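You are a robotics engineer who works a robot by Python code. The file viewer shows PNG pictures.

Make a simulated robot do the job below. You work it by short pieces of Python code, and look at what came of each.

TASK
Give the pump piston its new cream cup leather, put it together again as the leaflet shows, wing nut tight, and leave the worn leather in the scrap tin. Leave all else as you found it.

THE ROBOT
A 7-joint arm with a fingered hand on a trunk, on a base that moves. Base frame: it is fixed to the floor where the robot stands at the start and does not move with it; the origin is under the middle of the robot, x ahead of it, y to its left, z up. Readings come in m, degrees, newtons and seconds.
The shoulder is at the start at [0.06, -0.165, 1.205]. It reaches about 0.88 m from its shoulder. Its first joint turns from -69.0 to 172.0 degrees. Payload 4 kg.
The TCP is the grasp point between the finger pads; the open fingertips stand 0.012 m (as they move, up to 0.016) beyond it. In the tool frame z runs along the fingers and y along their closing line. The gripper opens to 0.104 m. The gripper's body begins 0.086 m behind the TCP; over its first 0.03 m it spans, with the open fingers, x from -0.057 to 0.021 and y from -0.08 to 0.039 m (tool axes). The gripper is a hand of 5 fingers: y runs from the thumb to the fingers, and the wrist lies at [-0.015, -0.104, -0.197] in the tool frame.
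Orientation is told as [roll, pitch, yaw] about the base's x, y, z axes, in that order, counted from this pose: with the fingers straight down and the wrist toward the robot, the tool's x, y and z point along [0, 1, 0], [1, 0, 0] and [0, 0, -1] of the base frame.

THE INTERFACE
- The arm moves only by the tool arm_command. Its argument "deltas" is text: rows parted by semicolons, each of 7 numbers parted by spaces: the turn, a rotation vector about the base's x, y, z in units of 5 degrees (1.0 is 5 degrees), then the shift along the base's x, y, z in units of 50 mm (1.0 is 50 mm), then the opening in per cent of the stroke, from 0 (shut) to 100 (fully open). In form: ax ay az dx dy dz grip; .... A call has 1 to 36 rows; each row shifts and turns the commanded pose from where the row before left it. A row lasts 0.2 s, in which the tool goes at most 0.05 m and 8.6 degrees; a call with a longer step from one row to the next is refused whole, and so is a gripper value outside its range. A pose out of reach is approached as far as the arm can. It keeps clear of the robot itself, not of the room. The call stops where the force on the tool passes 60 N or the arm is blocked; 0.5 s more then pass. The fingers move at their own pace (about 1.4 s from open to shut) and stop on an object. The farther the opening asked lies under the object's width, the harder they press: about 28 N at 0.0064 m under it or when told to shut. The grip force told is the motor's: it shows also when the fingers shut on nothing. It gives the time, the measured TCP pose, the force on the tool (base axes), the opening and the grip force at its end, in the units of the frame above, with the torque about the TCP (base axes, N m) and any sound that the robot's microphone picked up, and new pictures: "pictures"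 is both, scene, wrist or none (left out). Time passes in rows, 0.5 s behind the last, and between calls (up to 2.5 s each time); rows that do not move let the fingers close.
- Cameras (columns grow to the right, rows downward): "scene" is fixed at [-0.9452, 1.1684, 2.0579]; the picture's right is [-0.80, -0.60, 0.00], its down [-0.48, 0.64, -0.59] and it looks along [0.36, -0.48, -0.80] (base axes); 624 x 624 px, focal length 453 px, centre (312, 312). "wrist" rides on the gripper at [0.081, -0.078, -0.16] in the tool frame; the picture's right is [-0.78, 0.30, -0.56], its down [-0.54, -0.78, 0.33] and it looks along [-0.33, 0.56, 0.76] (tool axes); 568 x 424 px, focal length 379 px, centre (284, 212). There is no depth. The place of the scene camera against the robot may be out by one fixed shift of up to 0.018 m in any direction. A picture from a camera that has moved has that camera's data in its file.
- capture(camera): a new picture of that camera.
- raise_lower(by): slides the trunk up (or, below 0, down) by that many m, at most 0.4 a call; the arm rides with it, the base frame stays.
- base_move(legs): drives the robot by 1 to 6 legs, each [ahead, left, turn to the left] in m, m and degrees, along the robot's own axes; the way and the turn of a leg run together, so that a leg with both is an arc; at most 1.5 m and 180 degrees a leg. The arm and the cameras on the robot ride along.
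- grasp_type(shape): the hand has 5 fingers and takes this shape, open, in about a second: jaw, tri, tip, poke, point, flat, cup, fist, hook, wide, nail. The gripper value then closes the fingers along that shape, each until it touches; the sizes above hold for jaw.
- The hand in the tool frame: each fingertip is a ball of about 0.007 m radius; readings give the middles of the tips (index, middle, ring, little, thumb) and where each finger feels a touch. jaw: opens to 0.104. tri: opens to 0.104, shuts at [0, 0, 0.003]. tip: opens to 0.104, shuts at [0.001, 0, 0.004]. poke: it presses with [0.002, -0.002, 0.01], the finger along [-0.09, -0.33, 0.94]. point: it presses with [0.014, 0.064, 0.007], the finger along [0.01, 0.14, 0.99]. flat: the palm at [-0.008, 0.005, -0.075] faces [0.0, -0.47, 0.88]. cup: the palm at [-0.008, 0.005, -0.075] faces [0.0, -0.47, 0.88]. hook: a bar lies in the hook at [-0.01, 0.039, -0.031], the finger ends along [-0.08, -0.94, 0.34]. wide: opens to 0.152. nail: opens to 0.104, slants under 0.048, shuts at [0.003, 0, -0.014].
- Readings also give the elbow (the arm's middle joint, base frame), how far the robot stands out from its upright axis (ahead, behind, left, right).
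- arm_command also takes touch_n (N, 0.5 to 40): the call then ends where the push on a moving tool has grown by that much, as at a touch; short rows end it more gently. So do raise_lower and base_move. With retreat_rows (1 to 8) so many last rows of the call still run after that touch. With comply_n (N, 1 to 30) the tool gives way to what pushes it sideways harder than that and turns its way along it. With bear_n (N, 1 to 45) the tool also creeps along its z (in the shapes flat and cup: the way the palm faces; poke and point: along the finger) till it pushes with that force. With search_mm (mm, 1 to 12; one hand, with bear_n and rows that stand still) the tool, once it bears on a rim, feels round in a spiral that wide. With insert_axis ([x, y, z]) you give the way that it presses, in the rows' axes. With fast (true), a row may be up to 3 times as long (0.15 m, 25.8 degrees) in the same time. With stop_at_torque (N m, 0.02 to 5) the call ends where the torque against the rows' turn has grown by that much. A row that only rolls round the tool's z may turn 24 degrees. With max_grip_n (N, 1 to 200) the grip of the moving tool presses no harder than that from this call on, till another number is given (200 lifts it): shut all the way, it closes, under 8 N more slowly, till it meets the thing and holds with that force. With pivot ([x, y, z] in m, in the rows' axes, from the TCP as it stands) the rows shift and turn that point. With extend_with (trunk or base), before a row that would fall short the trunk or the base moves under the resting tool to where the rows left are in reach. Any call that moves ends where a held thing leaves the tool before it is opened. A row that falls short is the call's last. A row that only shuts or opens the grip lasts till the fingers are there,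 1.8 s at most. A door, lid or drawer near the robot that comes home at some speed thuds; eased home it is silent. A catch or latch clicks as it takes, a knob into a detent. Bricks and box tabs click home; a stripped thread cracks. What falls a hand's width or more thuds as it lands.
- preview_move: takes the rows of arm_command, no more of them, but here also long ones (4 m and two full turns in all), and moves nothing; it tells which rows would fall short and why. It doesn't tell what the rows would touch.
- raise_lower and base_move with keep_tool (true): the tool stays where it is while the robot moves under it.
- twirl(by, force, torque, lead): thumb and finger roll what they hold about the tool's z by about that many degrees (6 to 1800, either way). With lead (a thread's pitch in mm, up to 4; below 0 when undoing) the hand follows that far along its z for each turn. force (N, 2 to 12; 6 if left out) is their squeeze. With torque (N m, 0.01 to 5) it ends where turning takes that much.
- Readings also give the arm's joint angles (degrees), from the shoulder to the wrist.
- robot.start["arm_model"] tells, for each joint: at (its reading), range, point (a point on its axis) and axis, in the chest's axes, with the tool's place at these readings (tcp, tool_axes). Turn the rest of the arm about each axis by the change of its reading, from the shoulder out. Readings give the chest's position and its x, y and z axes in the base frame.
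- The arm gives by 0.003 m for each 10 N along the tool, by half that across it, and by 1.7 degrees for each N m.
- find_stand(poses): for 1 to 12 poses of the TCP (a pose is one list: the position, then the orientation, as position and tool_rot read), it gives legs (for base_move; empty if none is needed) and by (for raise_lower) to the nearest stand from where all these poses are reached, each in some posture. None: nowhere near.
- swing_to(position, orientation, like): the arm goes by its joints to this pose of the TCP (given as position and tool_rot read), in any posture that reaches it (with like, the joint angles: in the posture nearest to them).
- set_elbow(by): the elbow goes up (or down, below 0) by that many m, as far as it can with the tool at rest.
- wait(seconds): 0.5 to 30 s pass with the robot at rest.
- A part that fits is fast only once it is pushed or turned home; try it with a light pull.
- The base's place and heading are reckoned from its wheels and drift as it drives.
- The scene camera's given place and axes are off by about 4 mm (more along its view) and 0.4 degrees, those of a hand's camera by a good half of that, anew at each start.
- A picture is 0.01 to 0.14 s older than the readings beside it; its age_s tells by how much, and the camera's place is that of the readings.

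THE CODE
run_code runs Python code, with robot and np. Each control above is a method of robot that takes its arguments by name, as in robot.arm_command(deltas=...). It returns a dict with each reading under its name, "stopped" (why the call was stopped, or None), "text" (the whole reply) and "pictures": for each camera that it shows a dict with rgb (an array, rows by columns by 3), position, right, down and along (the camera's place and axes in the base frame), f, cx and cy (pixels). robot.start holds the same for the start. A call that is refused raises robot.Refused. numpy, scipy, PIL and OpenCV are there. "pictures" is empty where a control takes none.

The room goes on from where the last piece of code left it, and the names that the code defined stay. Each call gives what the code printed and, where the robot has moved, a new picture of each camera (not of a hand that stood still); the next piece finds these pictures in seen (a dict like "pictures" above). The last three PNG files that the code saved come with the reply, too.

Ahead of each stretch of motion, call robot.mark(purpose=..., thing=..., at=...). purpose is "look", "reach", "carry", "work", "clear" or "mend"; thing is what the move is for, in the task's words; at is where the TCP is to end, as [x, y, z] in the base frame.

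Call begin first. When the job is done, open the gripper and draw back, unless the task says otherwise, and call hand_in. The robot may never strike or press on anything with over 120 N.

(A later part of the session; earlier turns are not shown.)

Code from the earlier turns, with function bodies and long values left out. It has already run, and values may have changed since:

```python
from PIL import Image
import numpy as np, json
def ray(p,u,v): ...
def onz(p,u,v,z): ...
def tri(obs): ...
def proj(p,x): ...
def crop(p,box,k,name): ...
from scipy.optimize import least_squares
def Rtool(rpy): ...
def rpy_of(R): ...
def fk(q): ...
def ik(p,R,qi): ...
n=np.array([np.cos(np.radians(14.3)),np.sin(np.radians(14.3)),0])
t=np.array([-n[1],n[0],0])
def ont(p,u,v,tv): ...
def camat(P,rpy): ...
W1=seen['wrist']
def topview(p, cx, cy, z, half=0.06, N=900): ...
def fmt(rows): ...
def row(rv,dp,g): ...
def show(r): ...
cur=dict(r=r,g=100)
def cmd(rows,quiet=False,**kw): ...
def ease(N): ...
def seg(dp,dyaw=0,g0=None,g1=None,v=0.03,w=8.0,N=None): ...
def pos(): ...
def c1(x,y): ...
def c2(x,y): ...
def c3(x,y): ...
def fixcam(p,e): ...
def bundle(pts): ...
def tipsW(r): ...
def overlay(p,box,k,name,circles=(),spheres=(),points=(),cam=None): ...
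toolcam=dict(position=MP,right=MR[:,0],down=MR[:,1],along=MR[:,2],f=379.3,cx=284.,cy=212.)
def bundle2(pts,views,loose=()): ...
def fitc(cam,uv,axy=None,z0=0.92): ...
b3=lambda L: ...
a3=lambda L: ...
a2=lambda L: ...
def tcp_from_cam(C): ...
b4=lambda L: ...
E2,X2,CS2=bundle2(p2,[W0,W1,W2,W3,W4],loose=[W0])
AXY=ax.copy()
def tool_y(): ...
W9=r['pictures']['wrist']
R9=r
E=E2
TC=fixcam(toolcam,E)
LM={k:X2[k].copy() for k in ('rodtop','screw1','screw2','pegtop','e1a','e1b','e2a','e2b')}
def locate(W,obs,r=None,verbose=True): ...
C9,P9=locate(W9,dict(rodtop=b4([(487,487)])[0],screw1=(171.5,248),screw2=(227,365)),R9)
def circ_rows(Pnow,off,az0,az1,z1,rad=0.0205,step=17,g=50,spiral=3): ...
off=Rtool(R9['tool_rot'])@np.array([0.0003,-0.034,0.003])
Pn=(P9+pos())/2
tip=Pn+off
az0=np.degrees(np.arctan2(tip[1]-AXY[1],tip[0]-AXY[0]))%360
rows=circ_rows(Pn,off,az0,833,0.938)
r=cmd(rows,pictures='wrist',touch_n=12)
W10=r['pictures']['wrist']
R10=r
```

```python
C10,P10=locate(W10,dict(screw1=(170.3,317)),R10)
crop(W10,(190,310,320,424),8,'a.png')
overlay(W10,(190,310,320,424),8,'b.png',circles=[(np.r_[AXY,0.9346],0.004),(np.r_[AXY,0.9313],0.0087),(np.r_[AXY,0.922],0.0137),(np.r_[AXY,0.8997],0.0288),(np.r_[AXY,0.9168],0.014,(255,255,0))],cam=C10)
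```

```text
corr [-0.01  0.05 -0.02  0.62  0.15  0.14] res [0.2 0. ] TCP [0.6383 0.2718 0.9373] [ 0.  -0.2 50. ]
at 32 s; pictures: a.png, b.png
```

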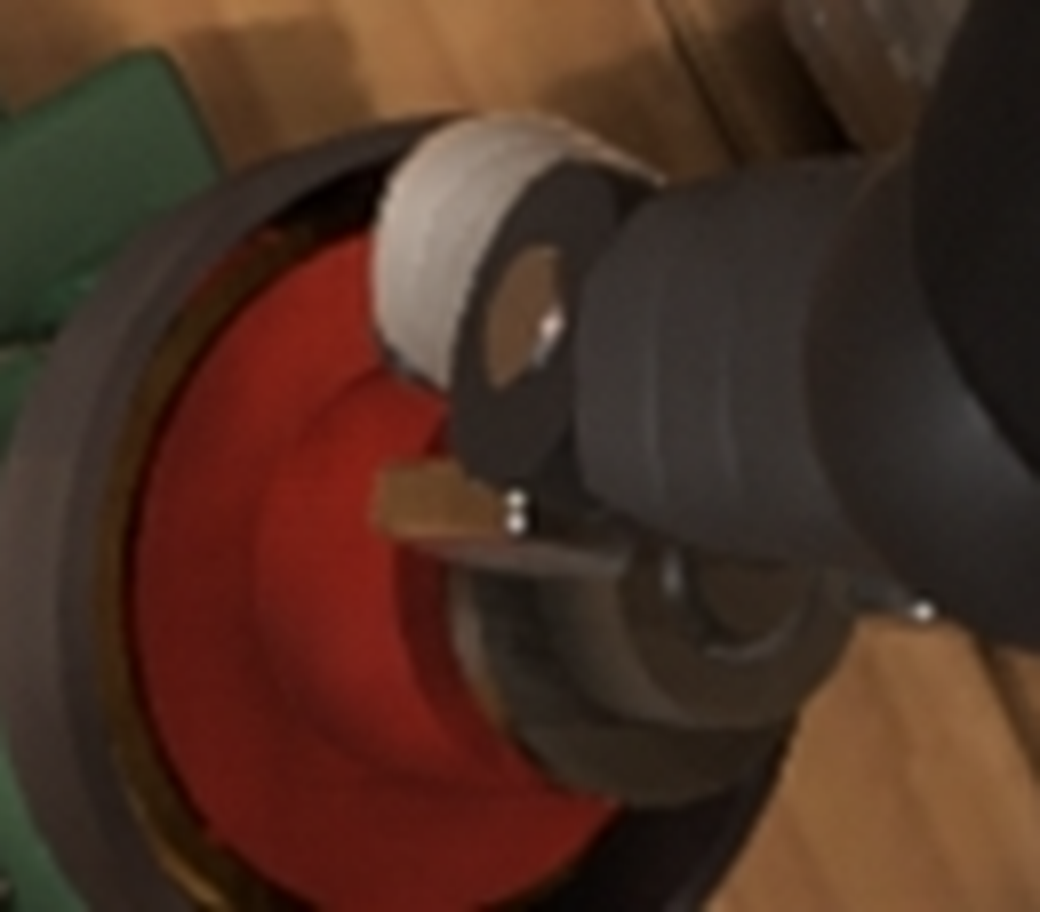

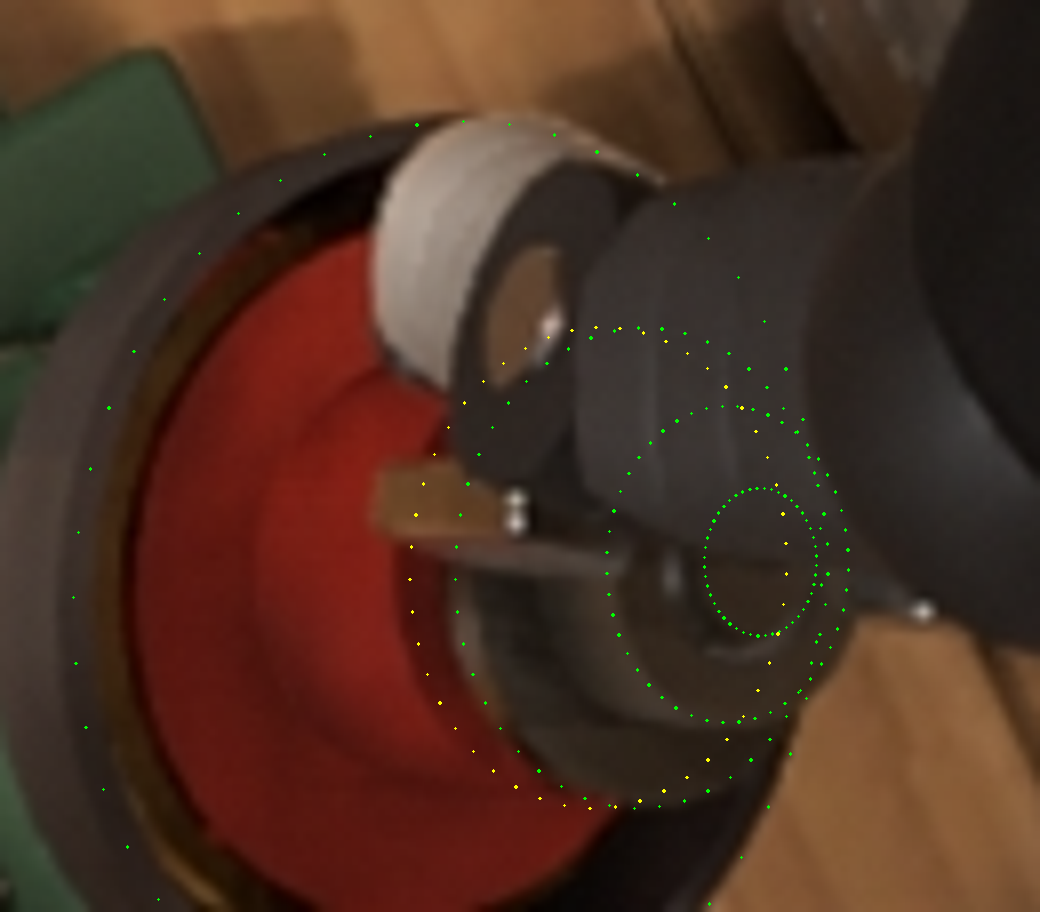

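```python
Pn=(P10+pos())/2
tip=Pn+off;az0=np.degrees(np.arctan2(tip[1]-AXY[1],tip[0]-AXY[0]))%360
print(tip,az0,np.linalg.norm(tip[:2]-AXY))
rows=circ_rows(Pn,off,az0,293+360,0.9385,spiral=8)
robot.mark(purpose="work",thing="wing nut",at=[0.656,0.234,0.941])
r=cmd(rows,pictures='wrist',touch_n=12);W11=r['pictures']['wrist'];R11=r
crop(W11,(230,230,350,350),8,'a.png')
```

```text
[0.616  0.2459 0.9338] 118.01461103488226 0.02149302942680788
t 39.8 P [0.6551, 0.232, 0.9418] rot [0.1, 0.0, 49.7] F [-1.7, -0.4, -0.5] T [-0.02, 0.02, -0.06] w 0.053 gf 0.0 stop None
    fingertips: [[0.0089, 0.0333, 0.0039], [-0.0088, 0.0335, 0.0037], [-0.0252, -0.0071, -0.0548], [-0.0362, -0.008, -0.0617], [-0.001, -0.0353, 0.0031]]
    touch: [-, -, -, -, [-0.0033, -0.0292, 0.0027]]
    joint angles: [107.4, 36.1, -124.0, 111.5, -119.4, 36.6, -122.5]
    joints allow a turn about the tool's z of: [330.0, -10.0]
at 40 s; pictures: scene, wrist, a.png
```

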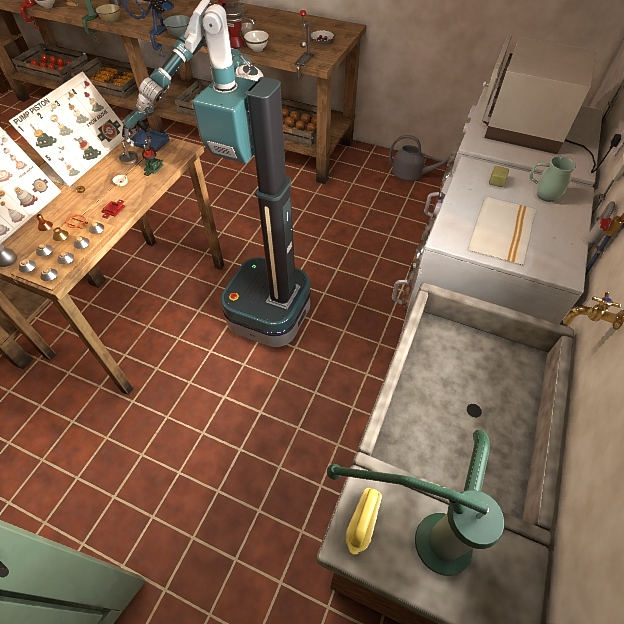

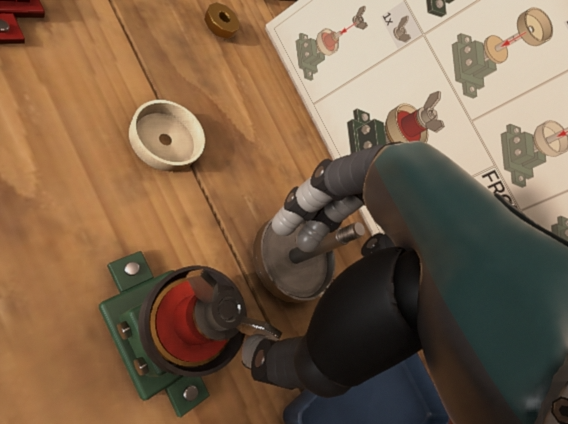

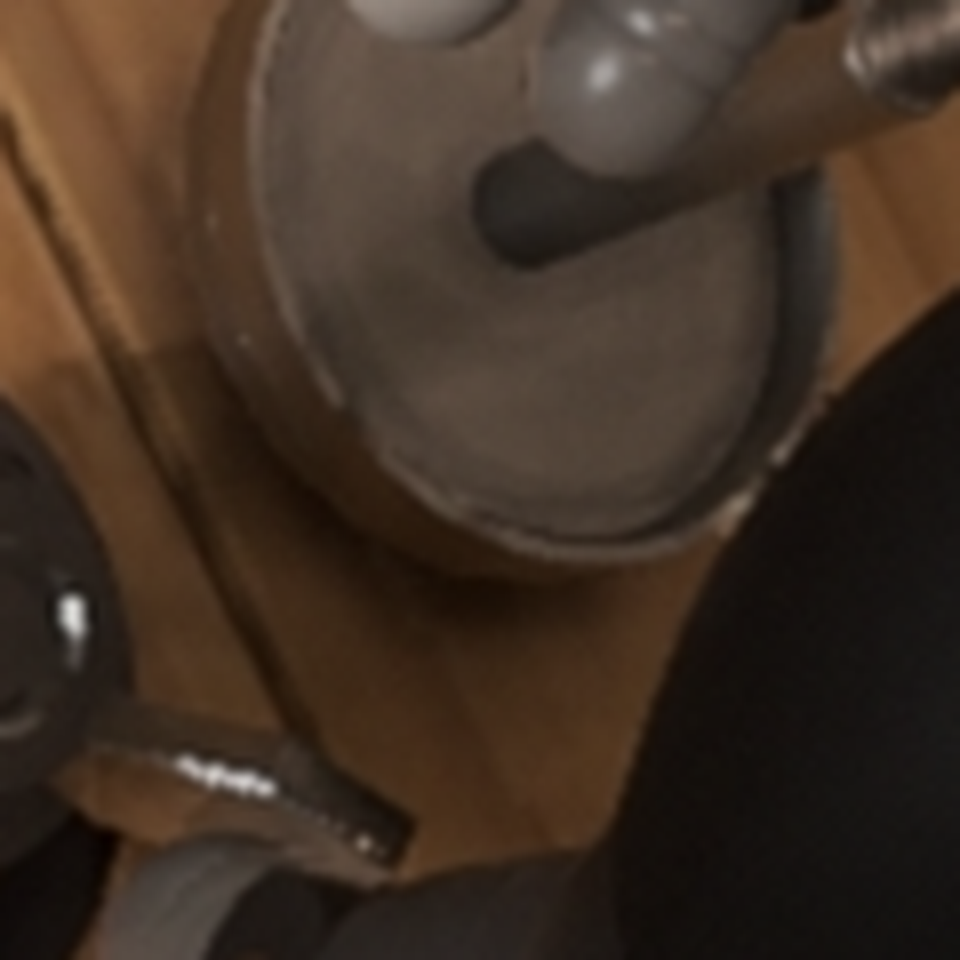

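```python
def avgcap(cam='wrist',n=6):
    ps=[robot.capture(camera=cam)['pictures'][cam] for i in range(n)]
    p=dict(ps[0]);p['rgb']=np.mean([q['rgb'] for q in ps],0).round().astype(np.uint8);return p
def bright(p,g=0.6):
    q=dict(p);q['rgb']=(255*(p['rgb']/255.)**g).astype(np.uint8);return q
W11=avgcap()
C11,P11=locate(W11,dict(screw1=(132,269),screw2=(190.5,393)),R11)
crop(bright(W11),(170,255,290,355),9,'a.png')
overlay(bright(W11),(130,255,290,385),7,'b.png',circles=[(np.r_[AXY,0.9346],0.004),(np.r_[AXY,0.9313+.0054],0.0087),(np.r_[AXY,0.922+.0054],0.0137),(np.r_[AXY,0.8997],0.0288),(np.r_[AXY,0.9168],0.014,(255,255,0))],cam=C11)
```

```text
corr [ 0.05  0.01 -0.05  0.34 -0.47 -0.16] res [-0.6 -0.1  0.7 -0. ] TCP [0.6559 0.2329 0.9427] [ 0.1 -0.1 49.7]
at 40 s; pictures: a.png, b.png
```

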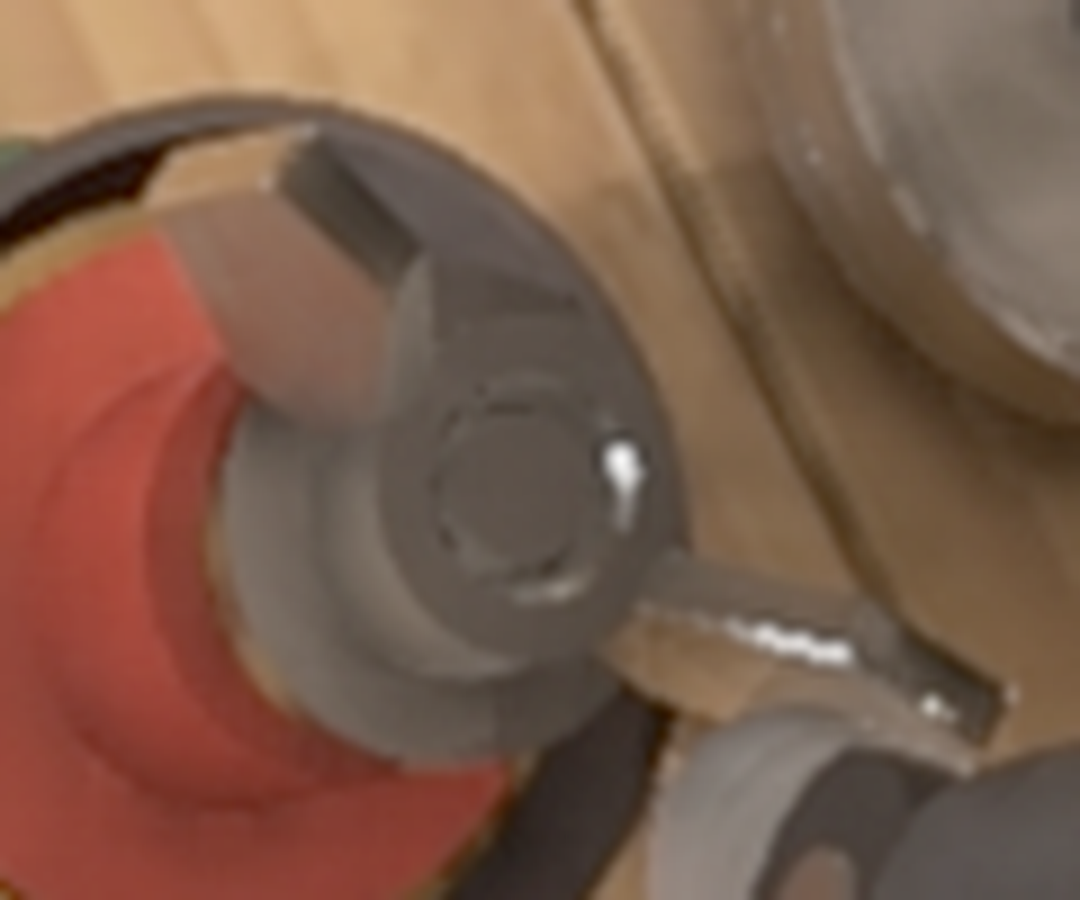

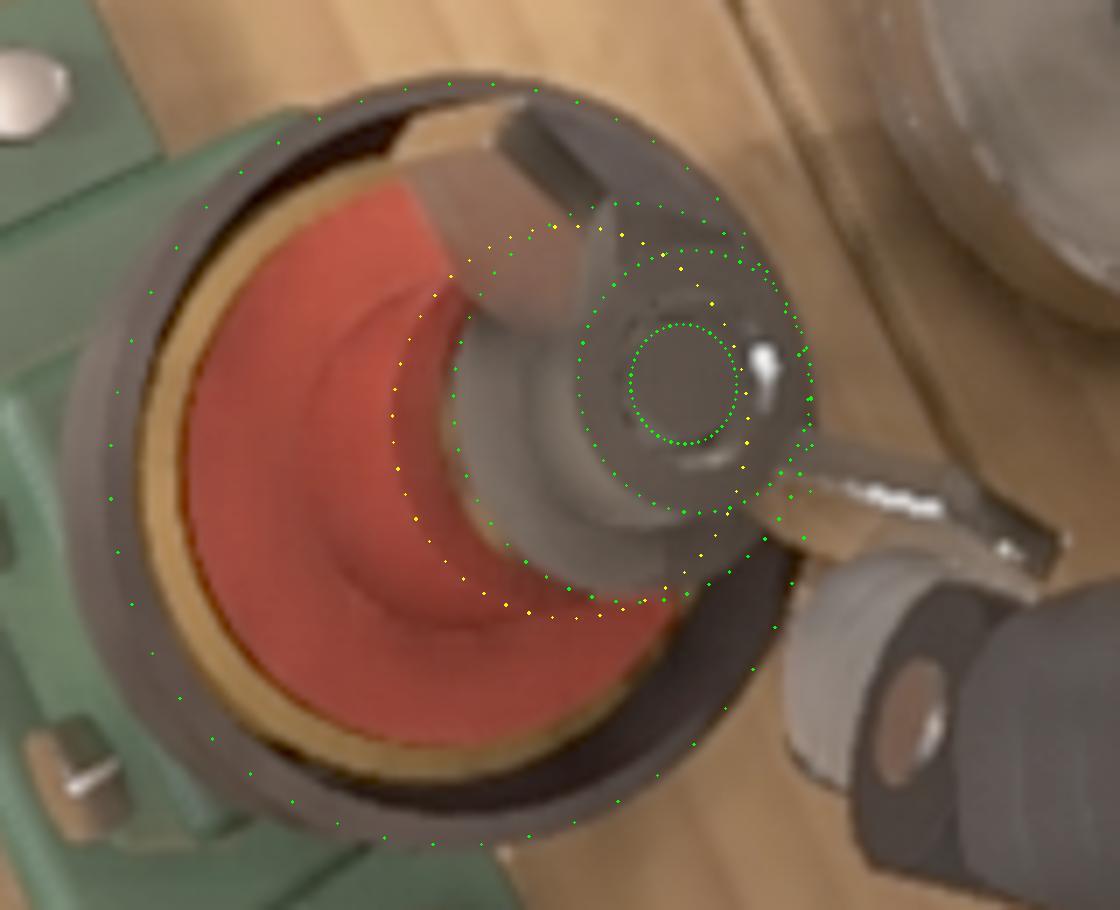

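```python
Pn=(P11+pos())/2
tip=Pn+off;az0=np.degrees(np.arctan2(tip[1]-AXY[1],tip[0]-AXY[0]))%360
print(tip,az0,np.linalg.norm(tip[:2]-AXY))
rows=circ_rows(Pn,off,az0,293+360,0.9405,spiral=12)
r=cmd(rows,pictures='wrist',touch_n=12);R12=r
W12=avgcap()
overlay(bright(W12),(130,255,290,385),7,'b.png',circles=[(np.r_[AXY,0.9346],0.004),(np.r_[AXY,0.9313+.0069],0.0087),(np.r_[AXY,0.922+.0069],0.0137),(np.r_[AXY,0.8997],0.0288),(np.r_[AXY,0.9168],0.014,(255,255,0))],cam=fixcam(W12,E))
```

```text
[0.6334 0.2067 0.9392] 289.65460982579043 0.0214981520195659
t 45.7 P [0.6562, 0.2354, 0.9428] rot [0.1, 0.0, 49.8] F [0.0, -0.1, 0.2] T [-0.02, 0.0, -0.02] w 0.0519 gf 0.0 stop None
    fingertips: [[0.0089, 0.0333, 0.0039], [-0.0088, 0.0335, 0.0037], [-0.0252, -0.0071, -0.0548], [-0.0362, -0.008, -0.0617], [-0.0003, -0.0339, 0.0027]]
    joint angles: [107.8, 35.5, -124.1, 111.1, -118.8, 36.4, -122.6]
    joints allow a turn about the tool's z of: [330.0, -10.0]
at 46 s; pictures: scene, wrist, b.png
```

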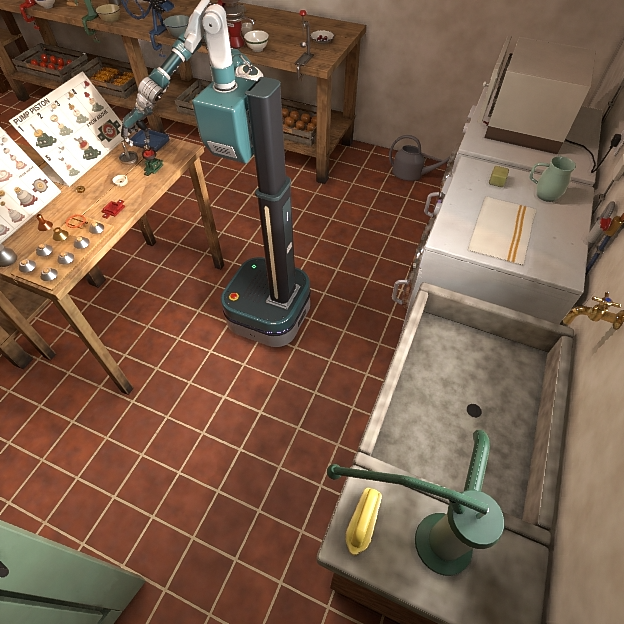

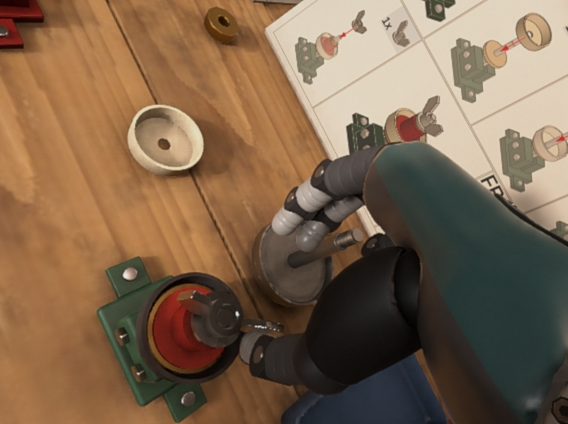

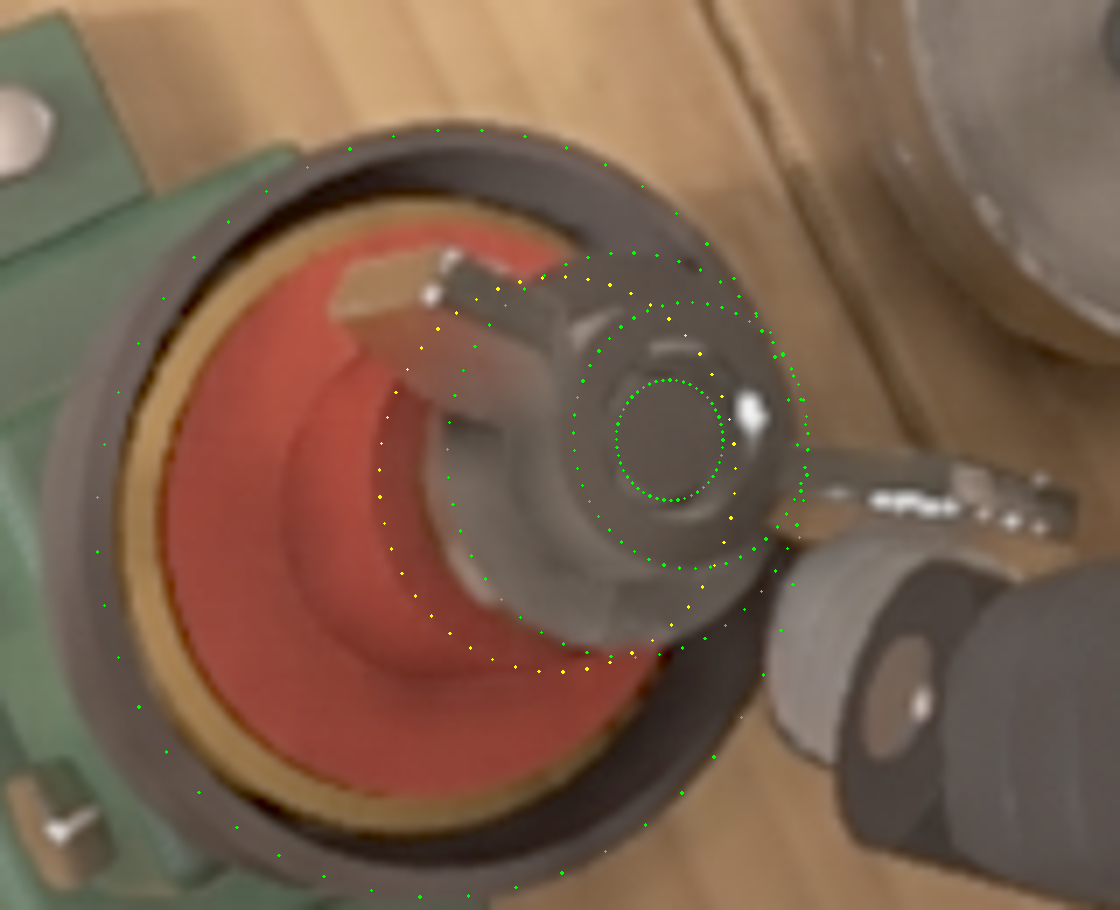

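```python
C12,P12=locate(W12,dict(screw1=(130.2,273.9),screw2=(188.3,398.5)),R12)
b7=lambda L:[(130+x/7,255+y/7) for x,y in L]
print('hub top',fitc(C12,b7([(560,430),(590,335),(680,298),(770,350),(800,440),(680,562),(590,520)])))
print('flange top',fitc(C12,b7([(440,460),(470,560),(540,630),(620,650),(700,625),(770,560),(620,250),(540,275)])))
for z in (0.950,0.9515,0.953):
    a=onz(C12,*b7([(443,275)])[0],z);b=onz(C12,*b7([(965,488)])[0],z);print(z,a,b,(a+b)/2,np.degrees(np.arctan2(*(a-b)[[1,0]])))
# free table room
overlay(W12,(0,0,568,424),2,'a.png',circles=[(np.array([0.585,0.335,0.822]),0.028),(np.array([0.665,0.375,0.822]),0.029)],cam=C12)
ims=[topview(CS2[id(W)] if id(W) in CS2 else W,0.66,0.25,0.822,0.22,660) for W in (W1,)]+[topview(C12,0.66,0.25,0.822,0.22,660)]
Image.fromarray(np.hstack(ims)).save('b.png')
```

```text
corr [ 0.04  0.03 -0.07  0.67 -0.26 -0.08] res [-0.6  0.   0.8 -0.1] TCP [0.6574 0.236  0.9443] [ 0.  -0.1 49.8]
hub top (array([0.9372, 0.0088]), np.float64(0.0004))
flange top (array([0.9282, 0.0135]), np.float64(0.0003))
0.95 [0.6067 0.2399 0.95  ] [0.6385 0.2183 0.95  ] [0.6226 0.2291 0.95  ] 145.823823978921
0.9515 [0.6061 0.2398 0.9515] [0.6376 0.2184 0.9515] [0.6219 0.2291 0.9515] 145.823823978921
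0.953 [0.6055 0.2397 0.953 ] [0.6367 0.2185 0.953 ] [0.6211 0.2291 0.953 ] 145.82382397892096
at 46 s; pictures: a.png, b.png
```

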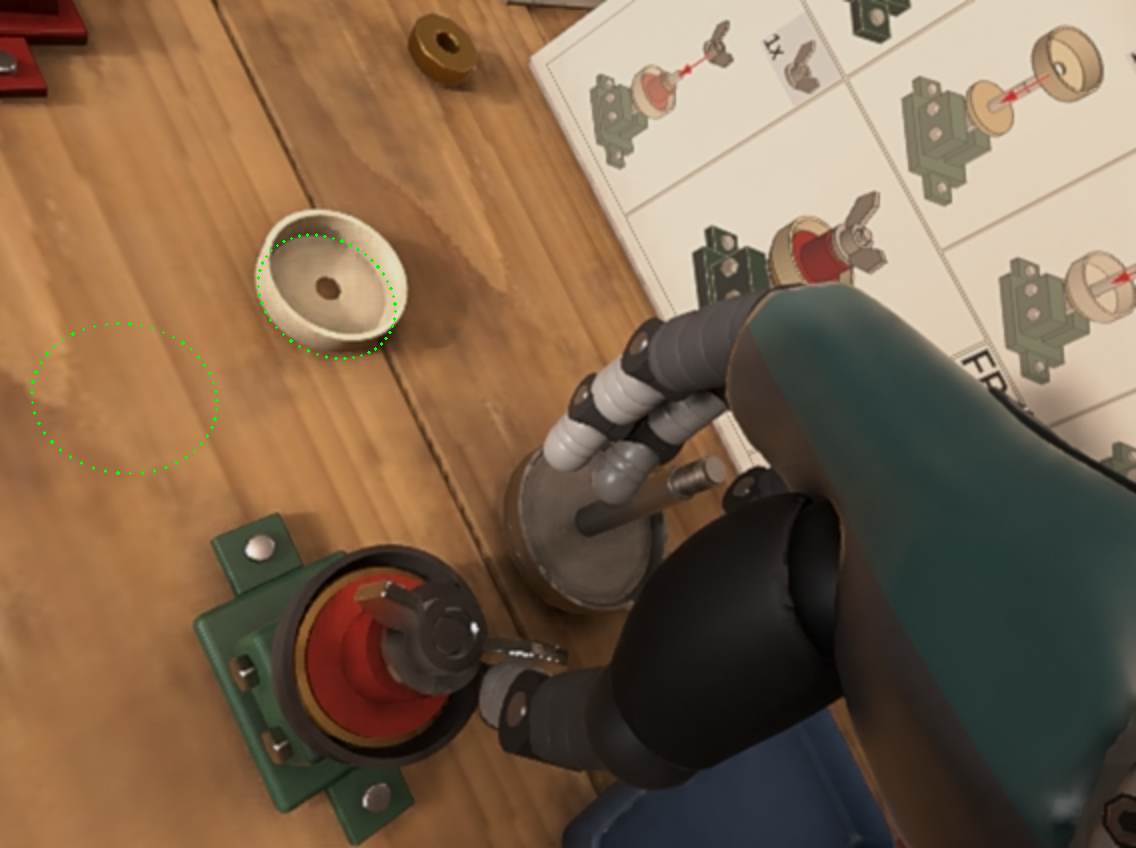

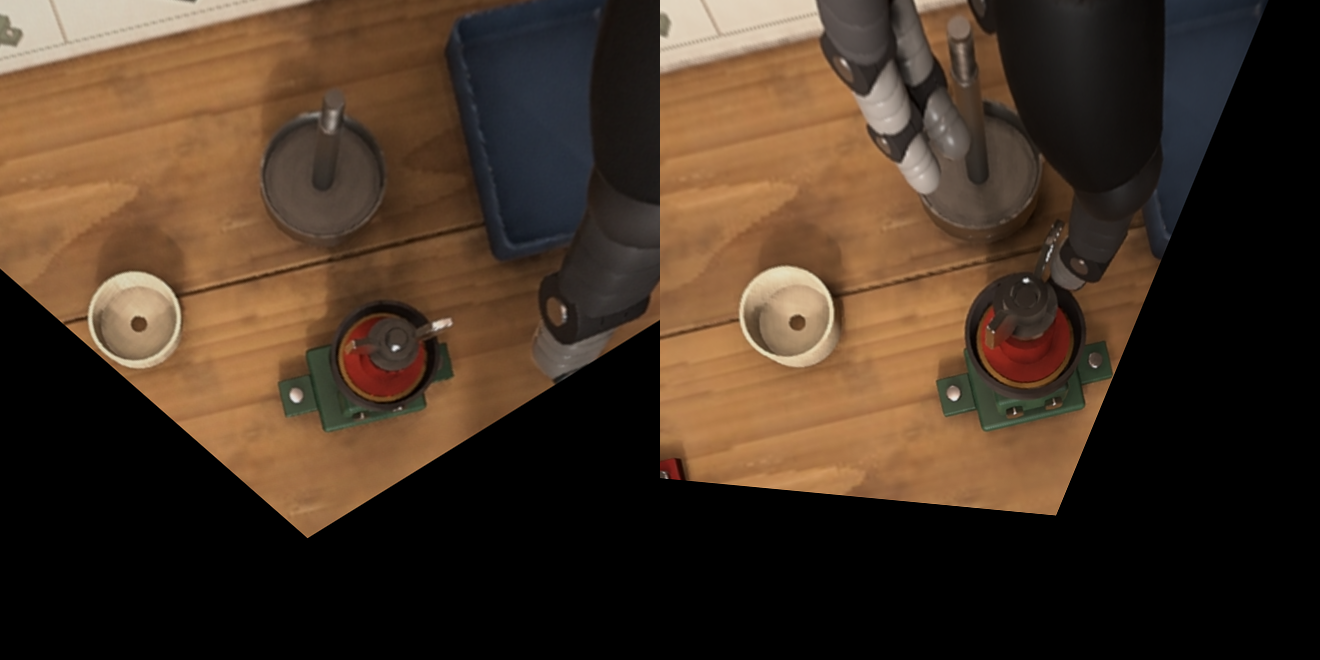

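```python
def ydir(yaw): return np.array([np.cos(np.radians(yaw)),np.sin(np.radians(yaw)),0])
def yaw(): return cur['r']['tool_rot'][2]
Pn=(2*P12+pos())/3
tgt=np.r_[AXY,0.9362]-0.0012*ydir(55)
robot.mark(purpose="reach",thing="wing nut",at=list(tgt))
rows=seg(tgt-Pn,55-yaw(),50,36,v=0.008)
r=cmd(rows,pictures='wrist',touch_n=4,max_grip_n=8);R13=r;W13=avgcap()
overlay(bright(W13),(215,215,345,355),8,'a.png',points=[np.array([0,0.0012,-0.001]),np.array([0,0.0012,0.008])],circles=[(np.array([0,0.0012,-0.001]),0.0088),(np.array([0,0.0012,0.008]),0.0136)],cam=TC)
```

```text
t 47.5 P [0.6245, 0.225, 0.9344] rot [0.2, -0.2, 54.8] F [0.0, 0.8, -0.1] T [0.02, 0.01, 0.04] w 0.0384 gf 0.0 stop None
    fingertips: [[0.0078, 0.0261, 0.004], [-0.0089, 0.026, 0.0045], [-0.0252, -0.0071, -0.0548], [-0.0367, -0.0085, -0.0619], [0.0002, -0.0268, 0.0029]]
    joint angles: [107.2, 38.5, -124.6, 116.8, -122.4, 35.6, -123.8]
    joints allow a turn about the tool's z of: [330.0, -10.0]
at 48 s; pictures: scene, wrist, a.png
```

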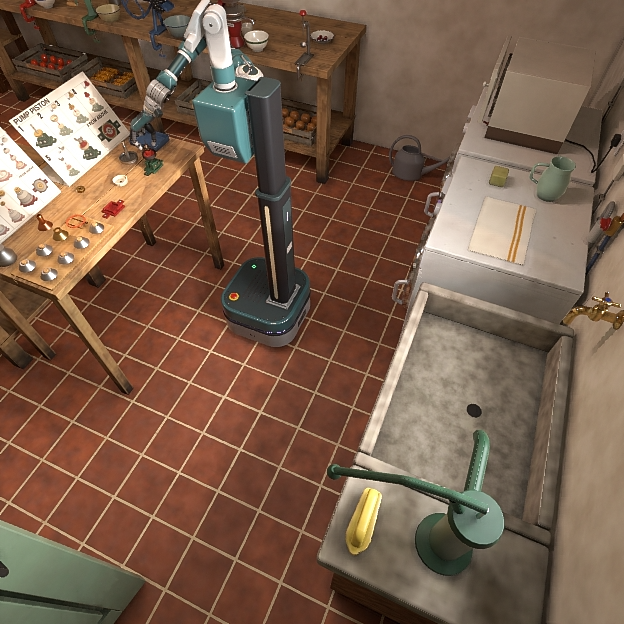

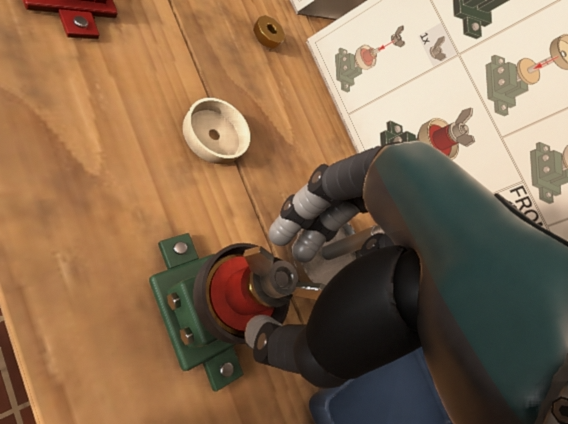

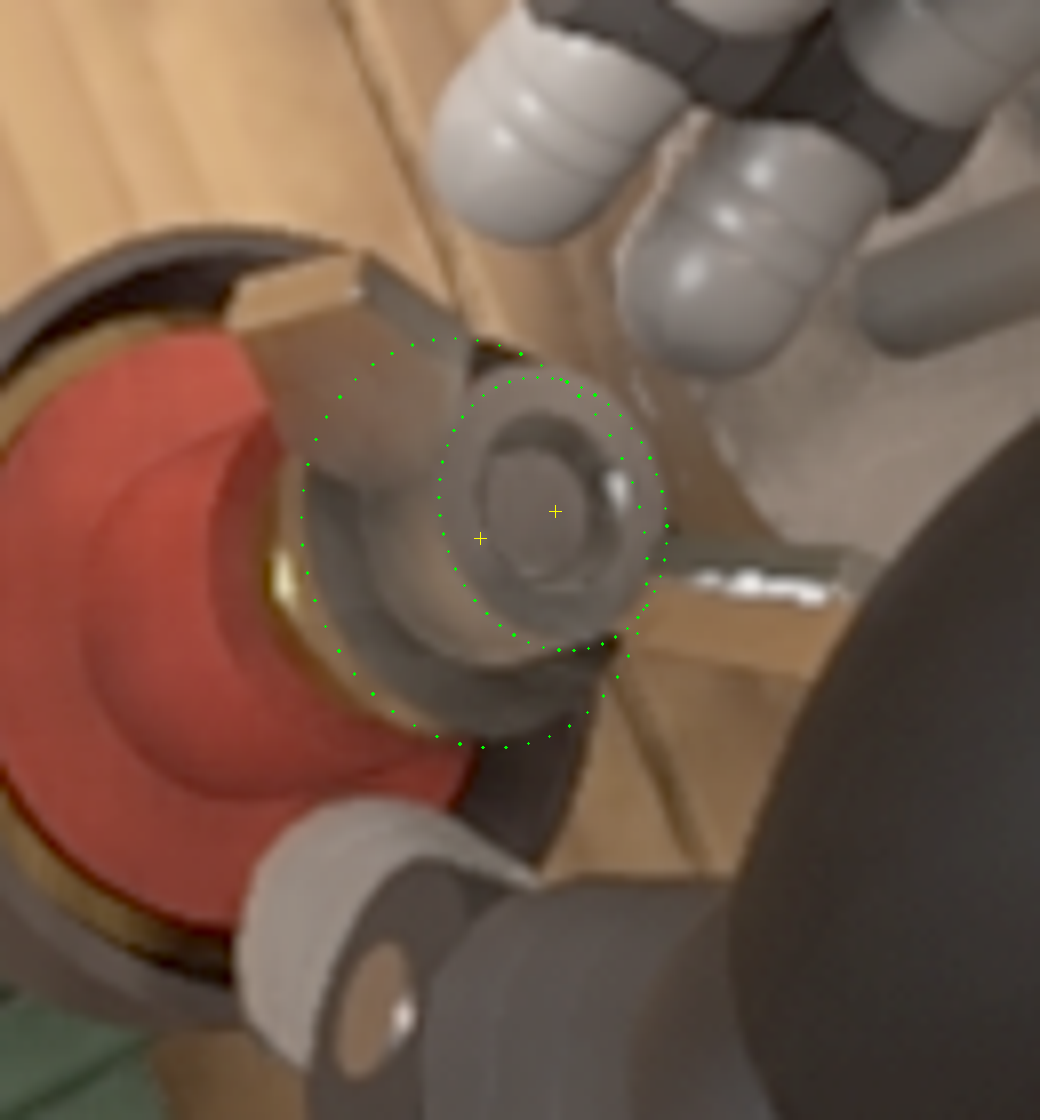

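```python
r=cmd([row([0,0,0],[0,0,0],0)]*2,pictures='wrist',max_grip_n=8);R14=r;W14=avgcap()
overlay(bright(W14),(215,215,345,355),8,'a.png',circles=[(np.array([0,0.0012,-0.001]),0.0088),(np.array([0,0.0012,0.008]),0.0136)],cam=TC)
```

```text
t 49.4 P [0.6231, 0.2259, 0.9362] rot [0.2, -0.3, 54.8] F [0.4, 1.5, 2.0] T [0.06, -0.04, 0.0] w 0.013 gf 7.8 stop None
    mean force: [0.36, 0.12, 0.45]
    fingertips: [[0.0091, 0.0119, 0.0038], [-0.0094, 0.0162, 0.0037], [-0.0251, -0.0062, -0.0594], [-0.0366, -0.0077, -0.0642], [0.0009, -0.0128, 0.0028]]
    touch: [[0.007, 0.0092, 0.0058], [-0.004, 0.0148, 0.0114], -, -, [-0.0016, -0.0075, 0.003]]
    joint angles: [107.3, 38.6, -124.6, 116.8, -122.3, 35.5, -123.8]
    joints allow a turn about the tool's z of: [330.0, -10.0]
at 49 s; pictures: scene, wrist, a.png
```

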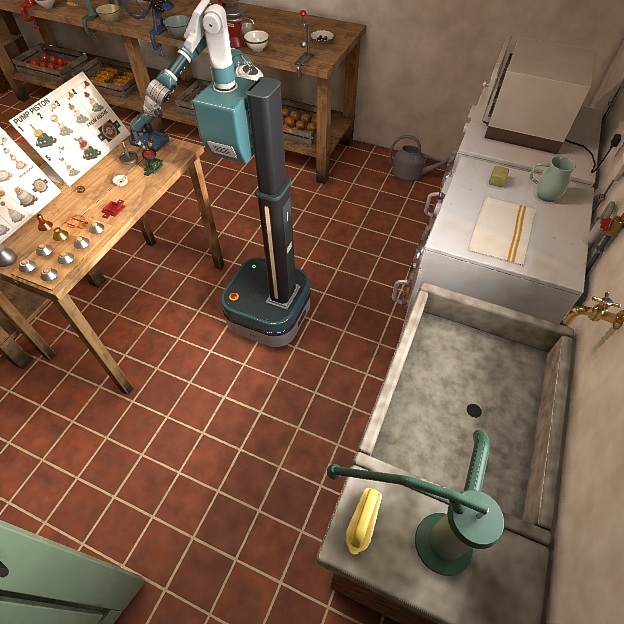

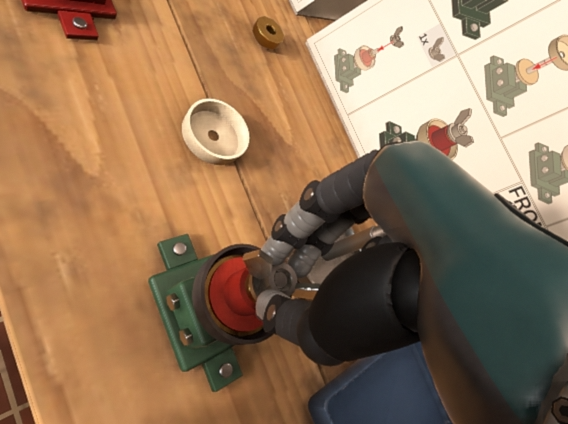

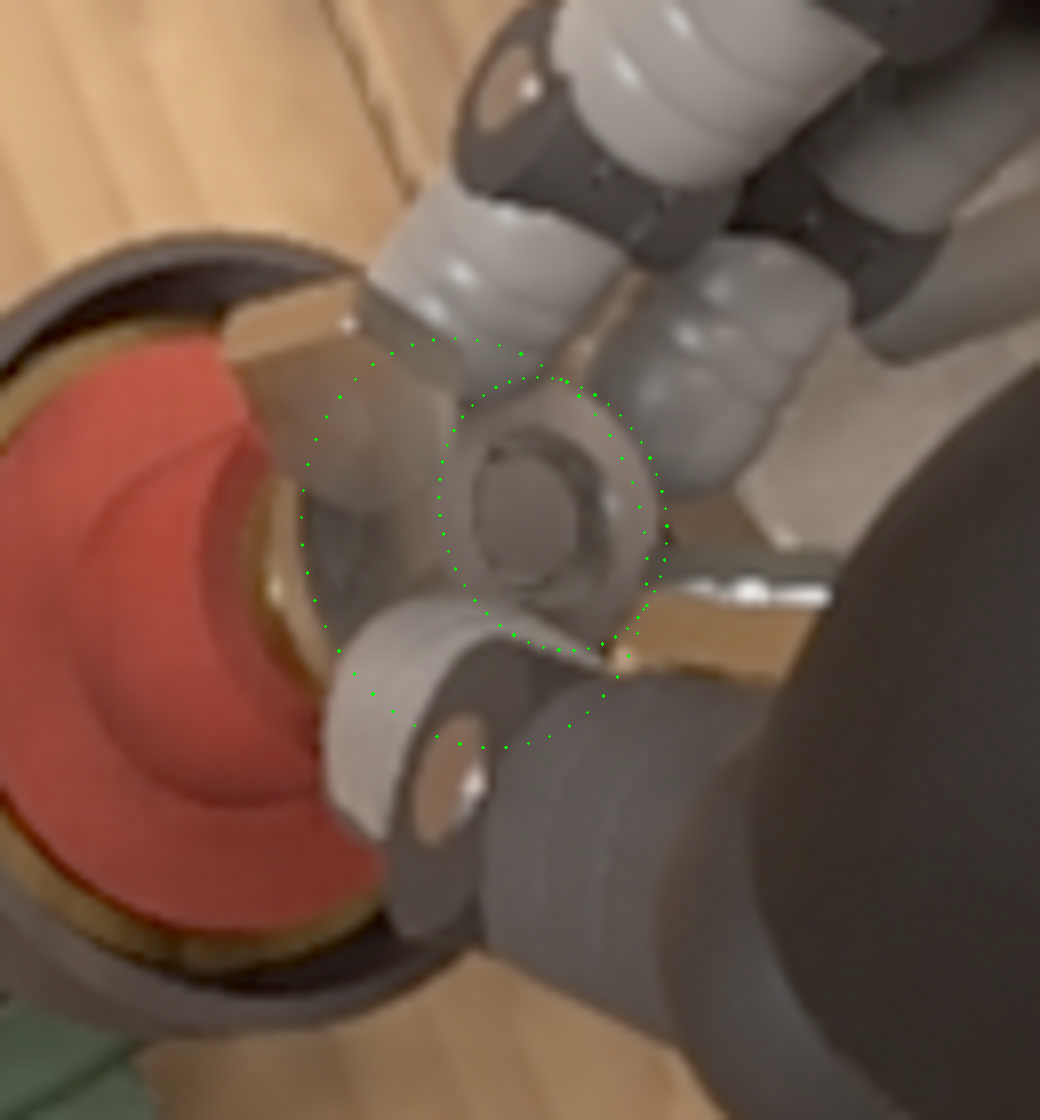

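```python
def nt(a,b,z): return np.r_[(a*n+b*t)[:2],z]
ZT=0.822
NUTSPOT=nt(0.62,0.21,ZT)
robot.mark(purpose="carry",thing="wing nut",at=list(NUTSPOT+[0,0,0.011]))
r=cmd(seg([0,0,0.028],0,0,0,v=0.006),pictures='wrist',touch_n=6);R15=r;W15=avgcap()
overlay(bright(W15),(195,215,345,365),7,'a.png',circles=[(np.array([0,0.0012,-0.001]),0.0088),(np.array([0,0.0012,0.008]),0.0136)],cam=TC)
```

```text
t 51.2 P [0.624, 0.2252, 0.9624] rot [0.2, -0.2, 54.8] F [-0.6, 0.1, -0.3] T [-0.01, -0.02, 0.0] w 0.0124 gf 7.6 stop None
    fingertips: [[0.0091, 0.0119, 0.0038], [-0.0094, 0.0162, 0.0037], [-0.0248, -0.0053, -0.0651], [-0.037, -0.0057, -0.07], [-0.0007, -0.0116, 0.0029]]
    touch: [[0.006, 0.0072, 0.0032], [-0.0054, 0.0133, 0.0118], -, -, [-0.0019, -0.007, 0.0044]]
    joint angles: [111.4, 39.0, -124.2, 117.6, -116.1, 36.3, -127.1]
    joints allow a turn about the tool's z of: [330.0, -10.0]
at 51 s; pictures: scene, wrist, a.png
```

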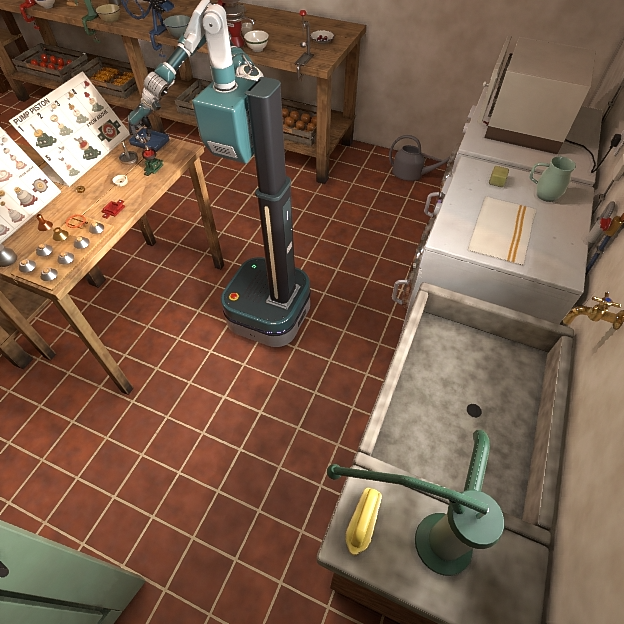

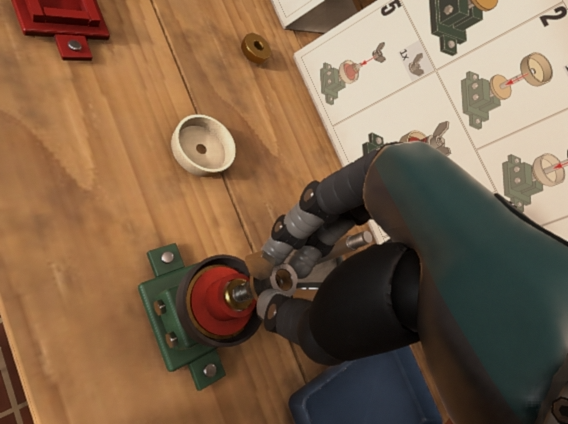

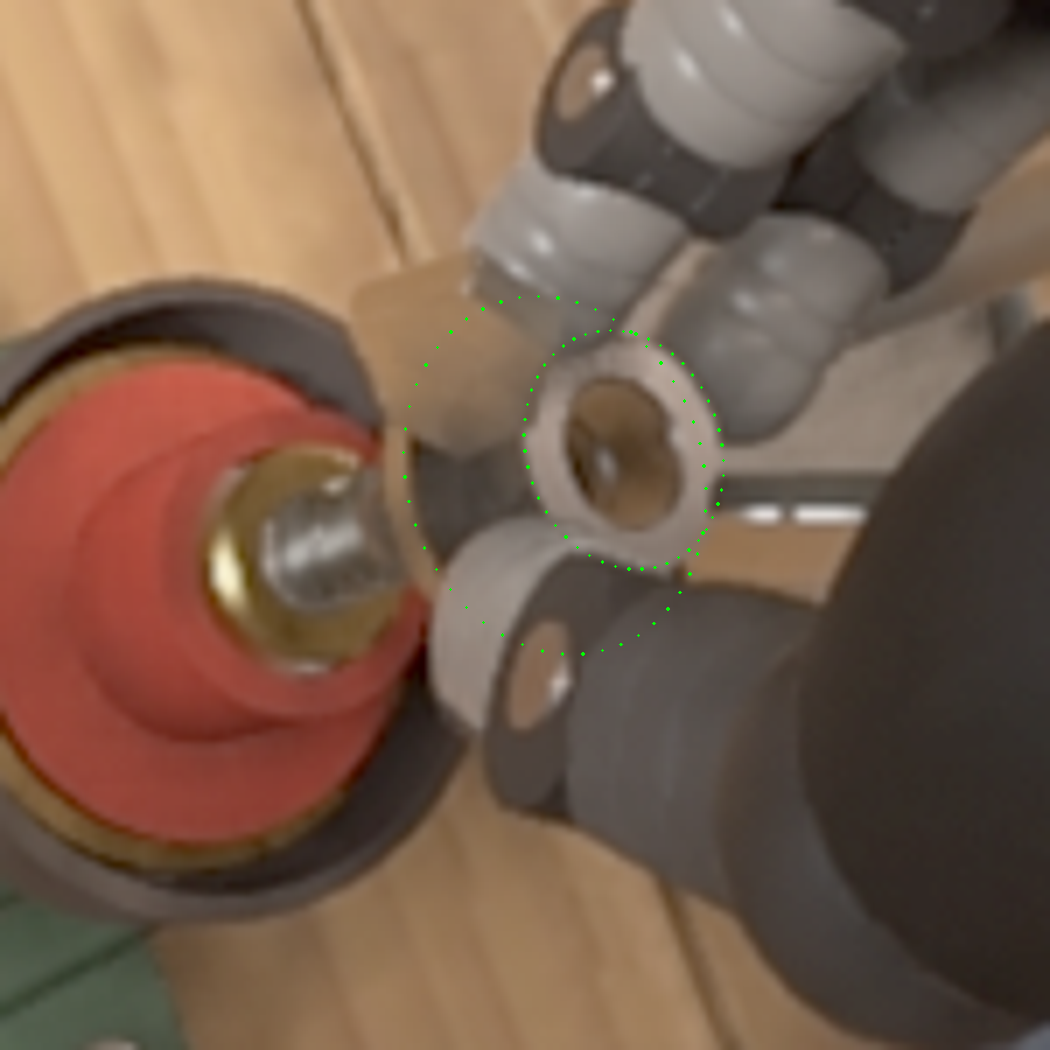

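```python
def curve(ctrl,dyaw=0,g0=None,g1=None,v=0.035,w=8.0,gfrac=(0,1),yfrac=(0,1)):
    """Bezier path through control points (absolute), eased, as rows"""
    from scipy.special import comb
    g0=cur['g'] if g0 is None else g0;g1=g0 if g1 is None else g1
    ctrl=np.array(ctrl,float);K=len(ctrl)-1;u=np.linspace(0,1,400)
    B=sum(comb(K,i)*(u**i*(1-u)**(K-i))[:,None]*ctrl[i] for i in range(K+1))
    sl=np.r_[0,np.cumsum(np.linalg.norm(np.diff(B,axis=0),axis=1))];L=sl[-1]
    N=int(np.ceil(max(L/v,abs(dyaw)/w/(yfrac[1]-yfrac[0]))))+1
    c=np.r_[0,np.cumsum(ease(N))]
    Q=np.array([np.interp(c*L,sl,B[:,k]) for k in range(3)]).T
    fr=lambda x,f:np.clip((x-f[0])/(f[1]-f[0]),0,1)
    Y=dyaw*fr(c,yfrac);G=g0+(g1-g0)*fr(c,gfrac)
    return [row([0,0,Y[i+1]-Y[i]],Q[i+1]-Q[i],G[i+1]) for i in range(N)]
A=pos();Bp=NUTSPOT+[0,0,0.024]
rows=curve([A,np.r_[Bp[:2],A[2]+0.005],np.r_[Bp[:2],A[2]-0.02],Bp],dyaw=50-yaw())
r=cmd(rows)
r=cmd(seg([0,0,-0.02],0,N=8),touch_n=2,pictures='wrist');R16=r;W16=avgcap()
overlay(bright(W16),(195,215,345,365),7,'a.png',circles=[(np.array([0,0.0012,-0.001]),0.0088),(np.array([0,0.0012,0.008]),0.0136)],cam=TC)
```

```text
t 53.2 P [0.5481, 0.3571, 0.8467] rot [0.3, 0.2, 50.3] F [-0.2, 0.3, -0.3] T [-0.01, 0.01, 0.01] w 0.0127 gf 7.7 stop None
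    fingertips: [[0.0091, 0.0119, 0.0038], [-0.0085, 0.0153, 0.0037], [-0.0249, -0.0041, -0.0652], [-0.0378, -0.0046, -0.0714], [0.0001, -0.0136, 0.0032]]
    touch: [[0.0061, 0.0066, 0.0038], [-0.0045, 0.0127, 0.0106], -, -, [-0.0019, -0.0083, 0.0043]]
    joint angles: [90.5, 13.3, -119.7, 108.1, -142.3, 50.3, -94.5]
    joints allow a turn about the tool's z of: [320.0, -40.0]
t 55.2 P [0.5493, 0.3569, 0.833] rot [0.3, 0.2, 50.3] F [0.8, 0.2, -0.2] T [0.04, -0.01, -0.02] w 0.0129 gf 7.8 stop stopped in row 7: the force on the tool changed by as much as was asked; the commanded pose now lies on the row's line, as far along as the tool got
    fingertips: [[0.0083, 0.0111, 0.0041], [-0.0085, 0.0153, 0.0037], [-0.0249, -0.0041, -0.0652], [-0.0378, -0.0046, -0.0714], [0.0001, -0.0136, 0.0032]]
    touch: [[0.0054, 0.0076, 0.0038], [-0.0051, 0.0128, 0.0106], -, -, [-0.0021, -0.0082, 0.003]]
    joint angles: [88.8, 13.1, -120.1, 106.8, -144.0, 49.9, -94.2]
    joints allow a turn about the tool's z of: [320.0, -40.0]
    stopped in row 7: the force on the tool changed by as much as was asked; the commanded pose now lies on the row's line, as far along as the tool got
at 55 s; pictures: scene, wrist, a.png
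```

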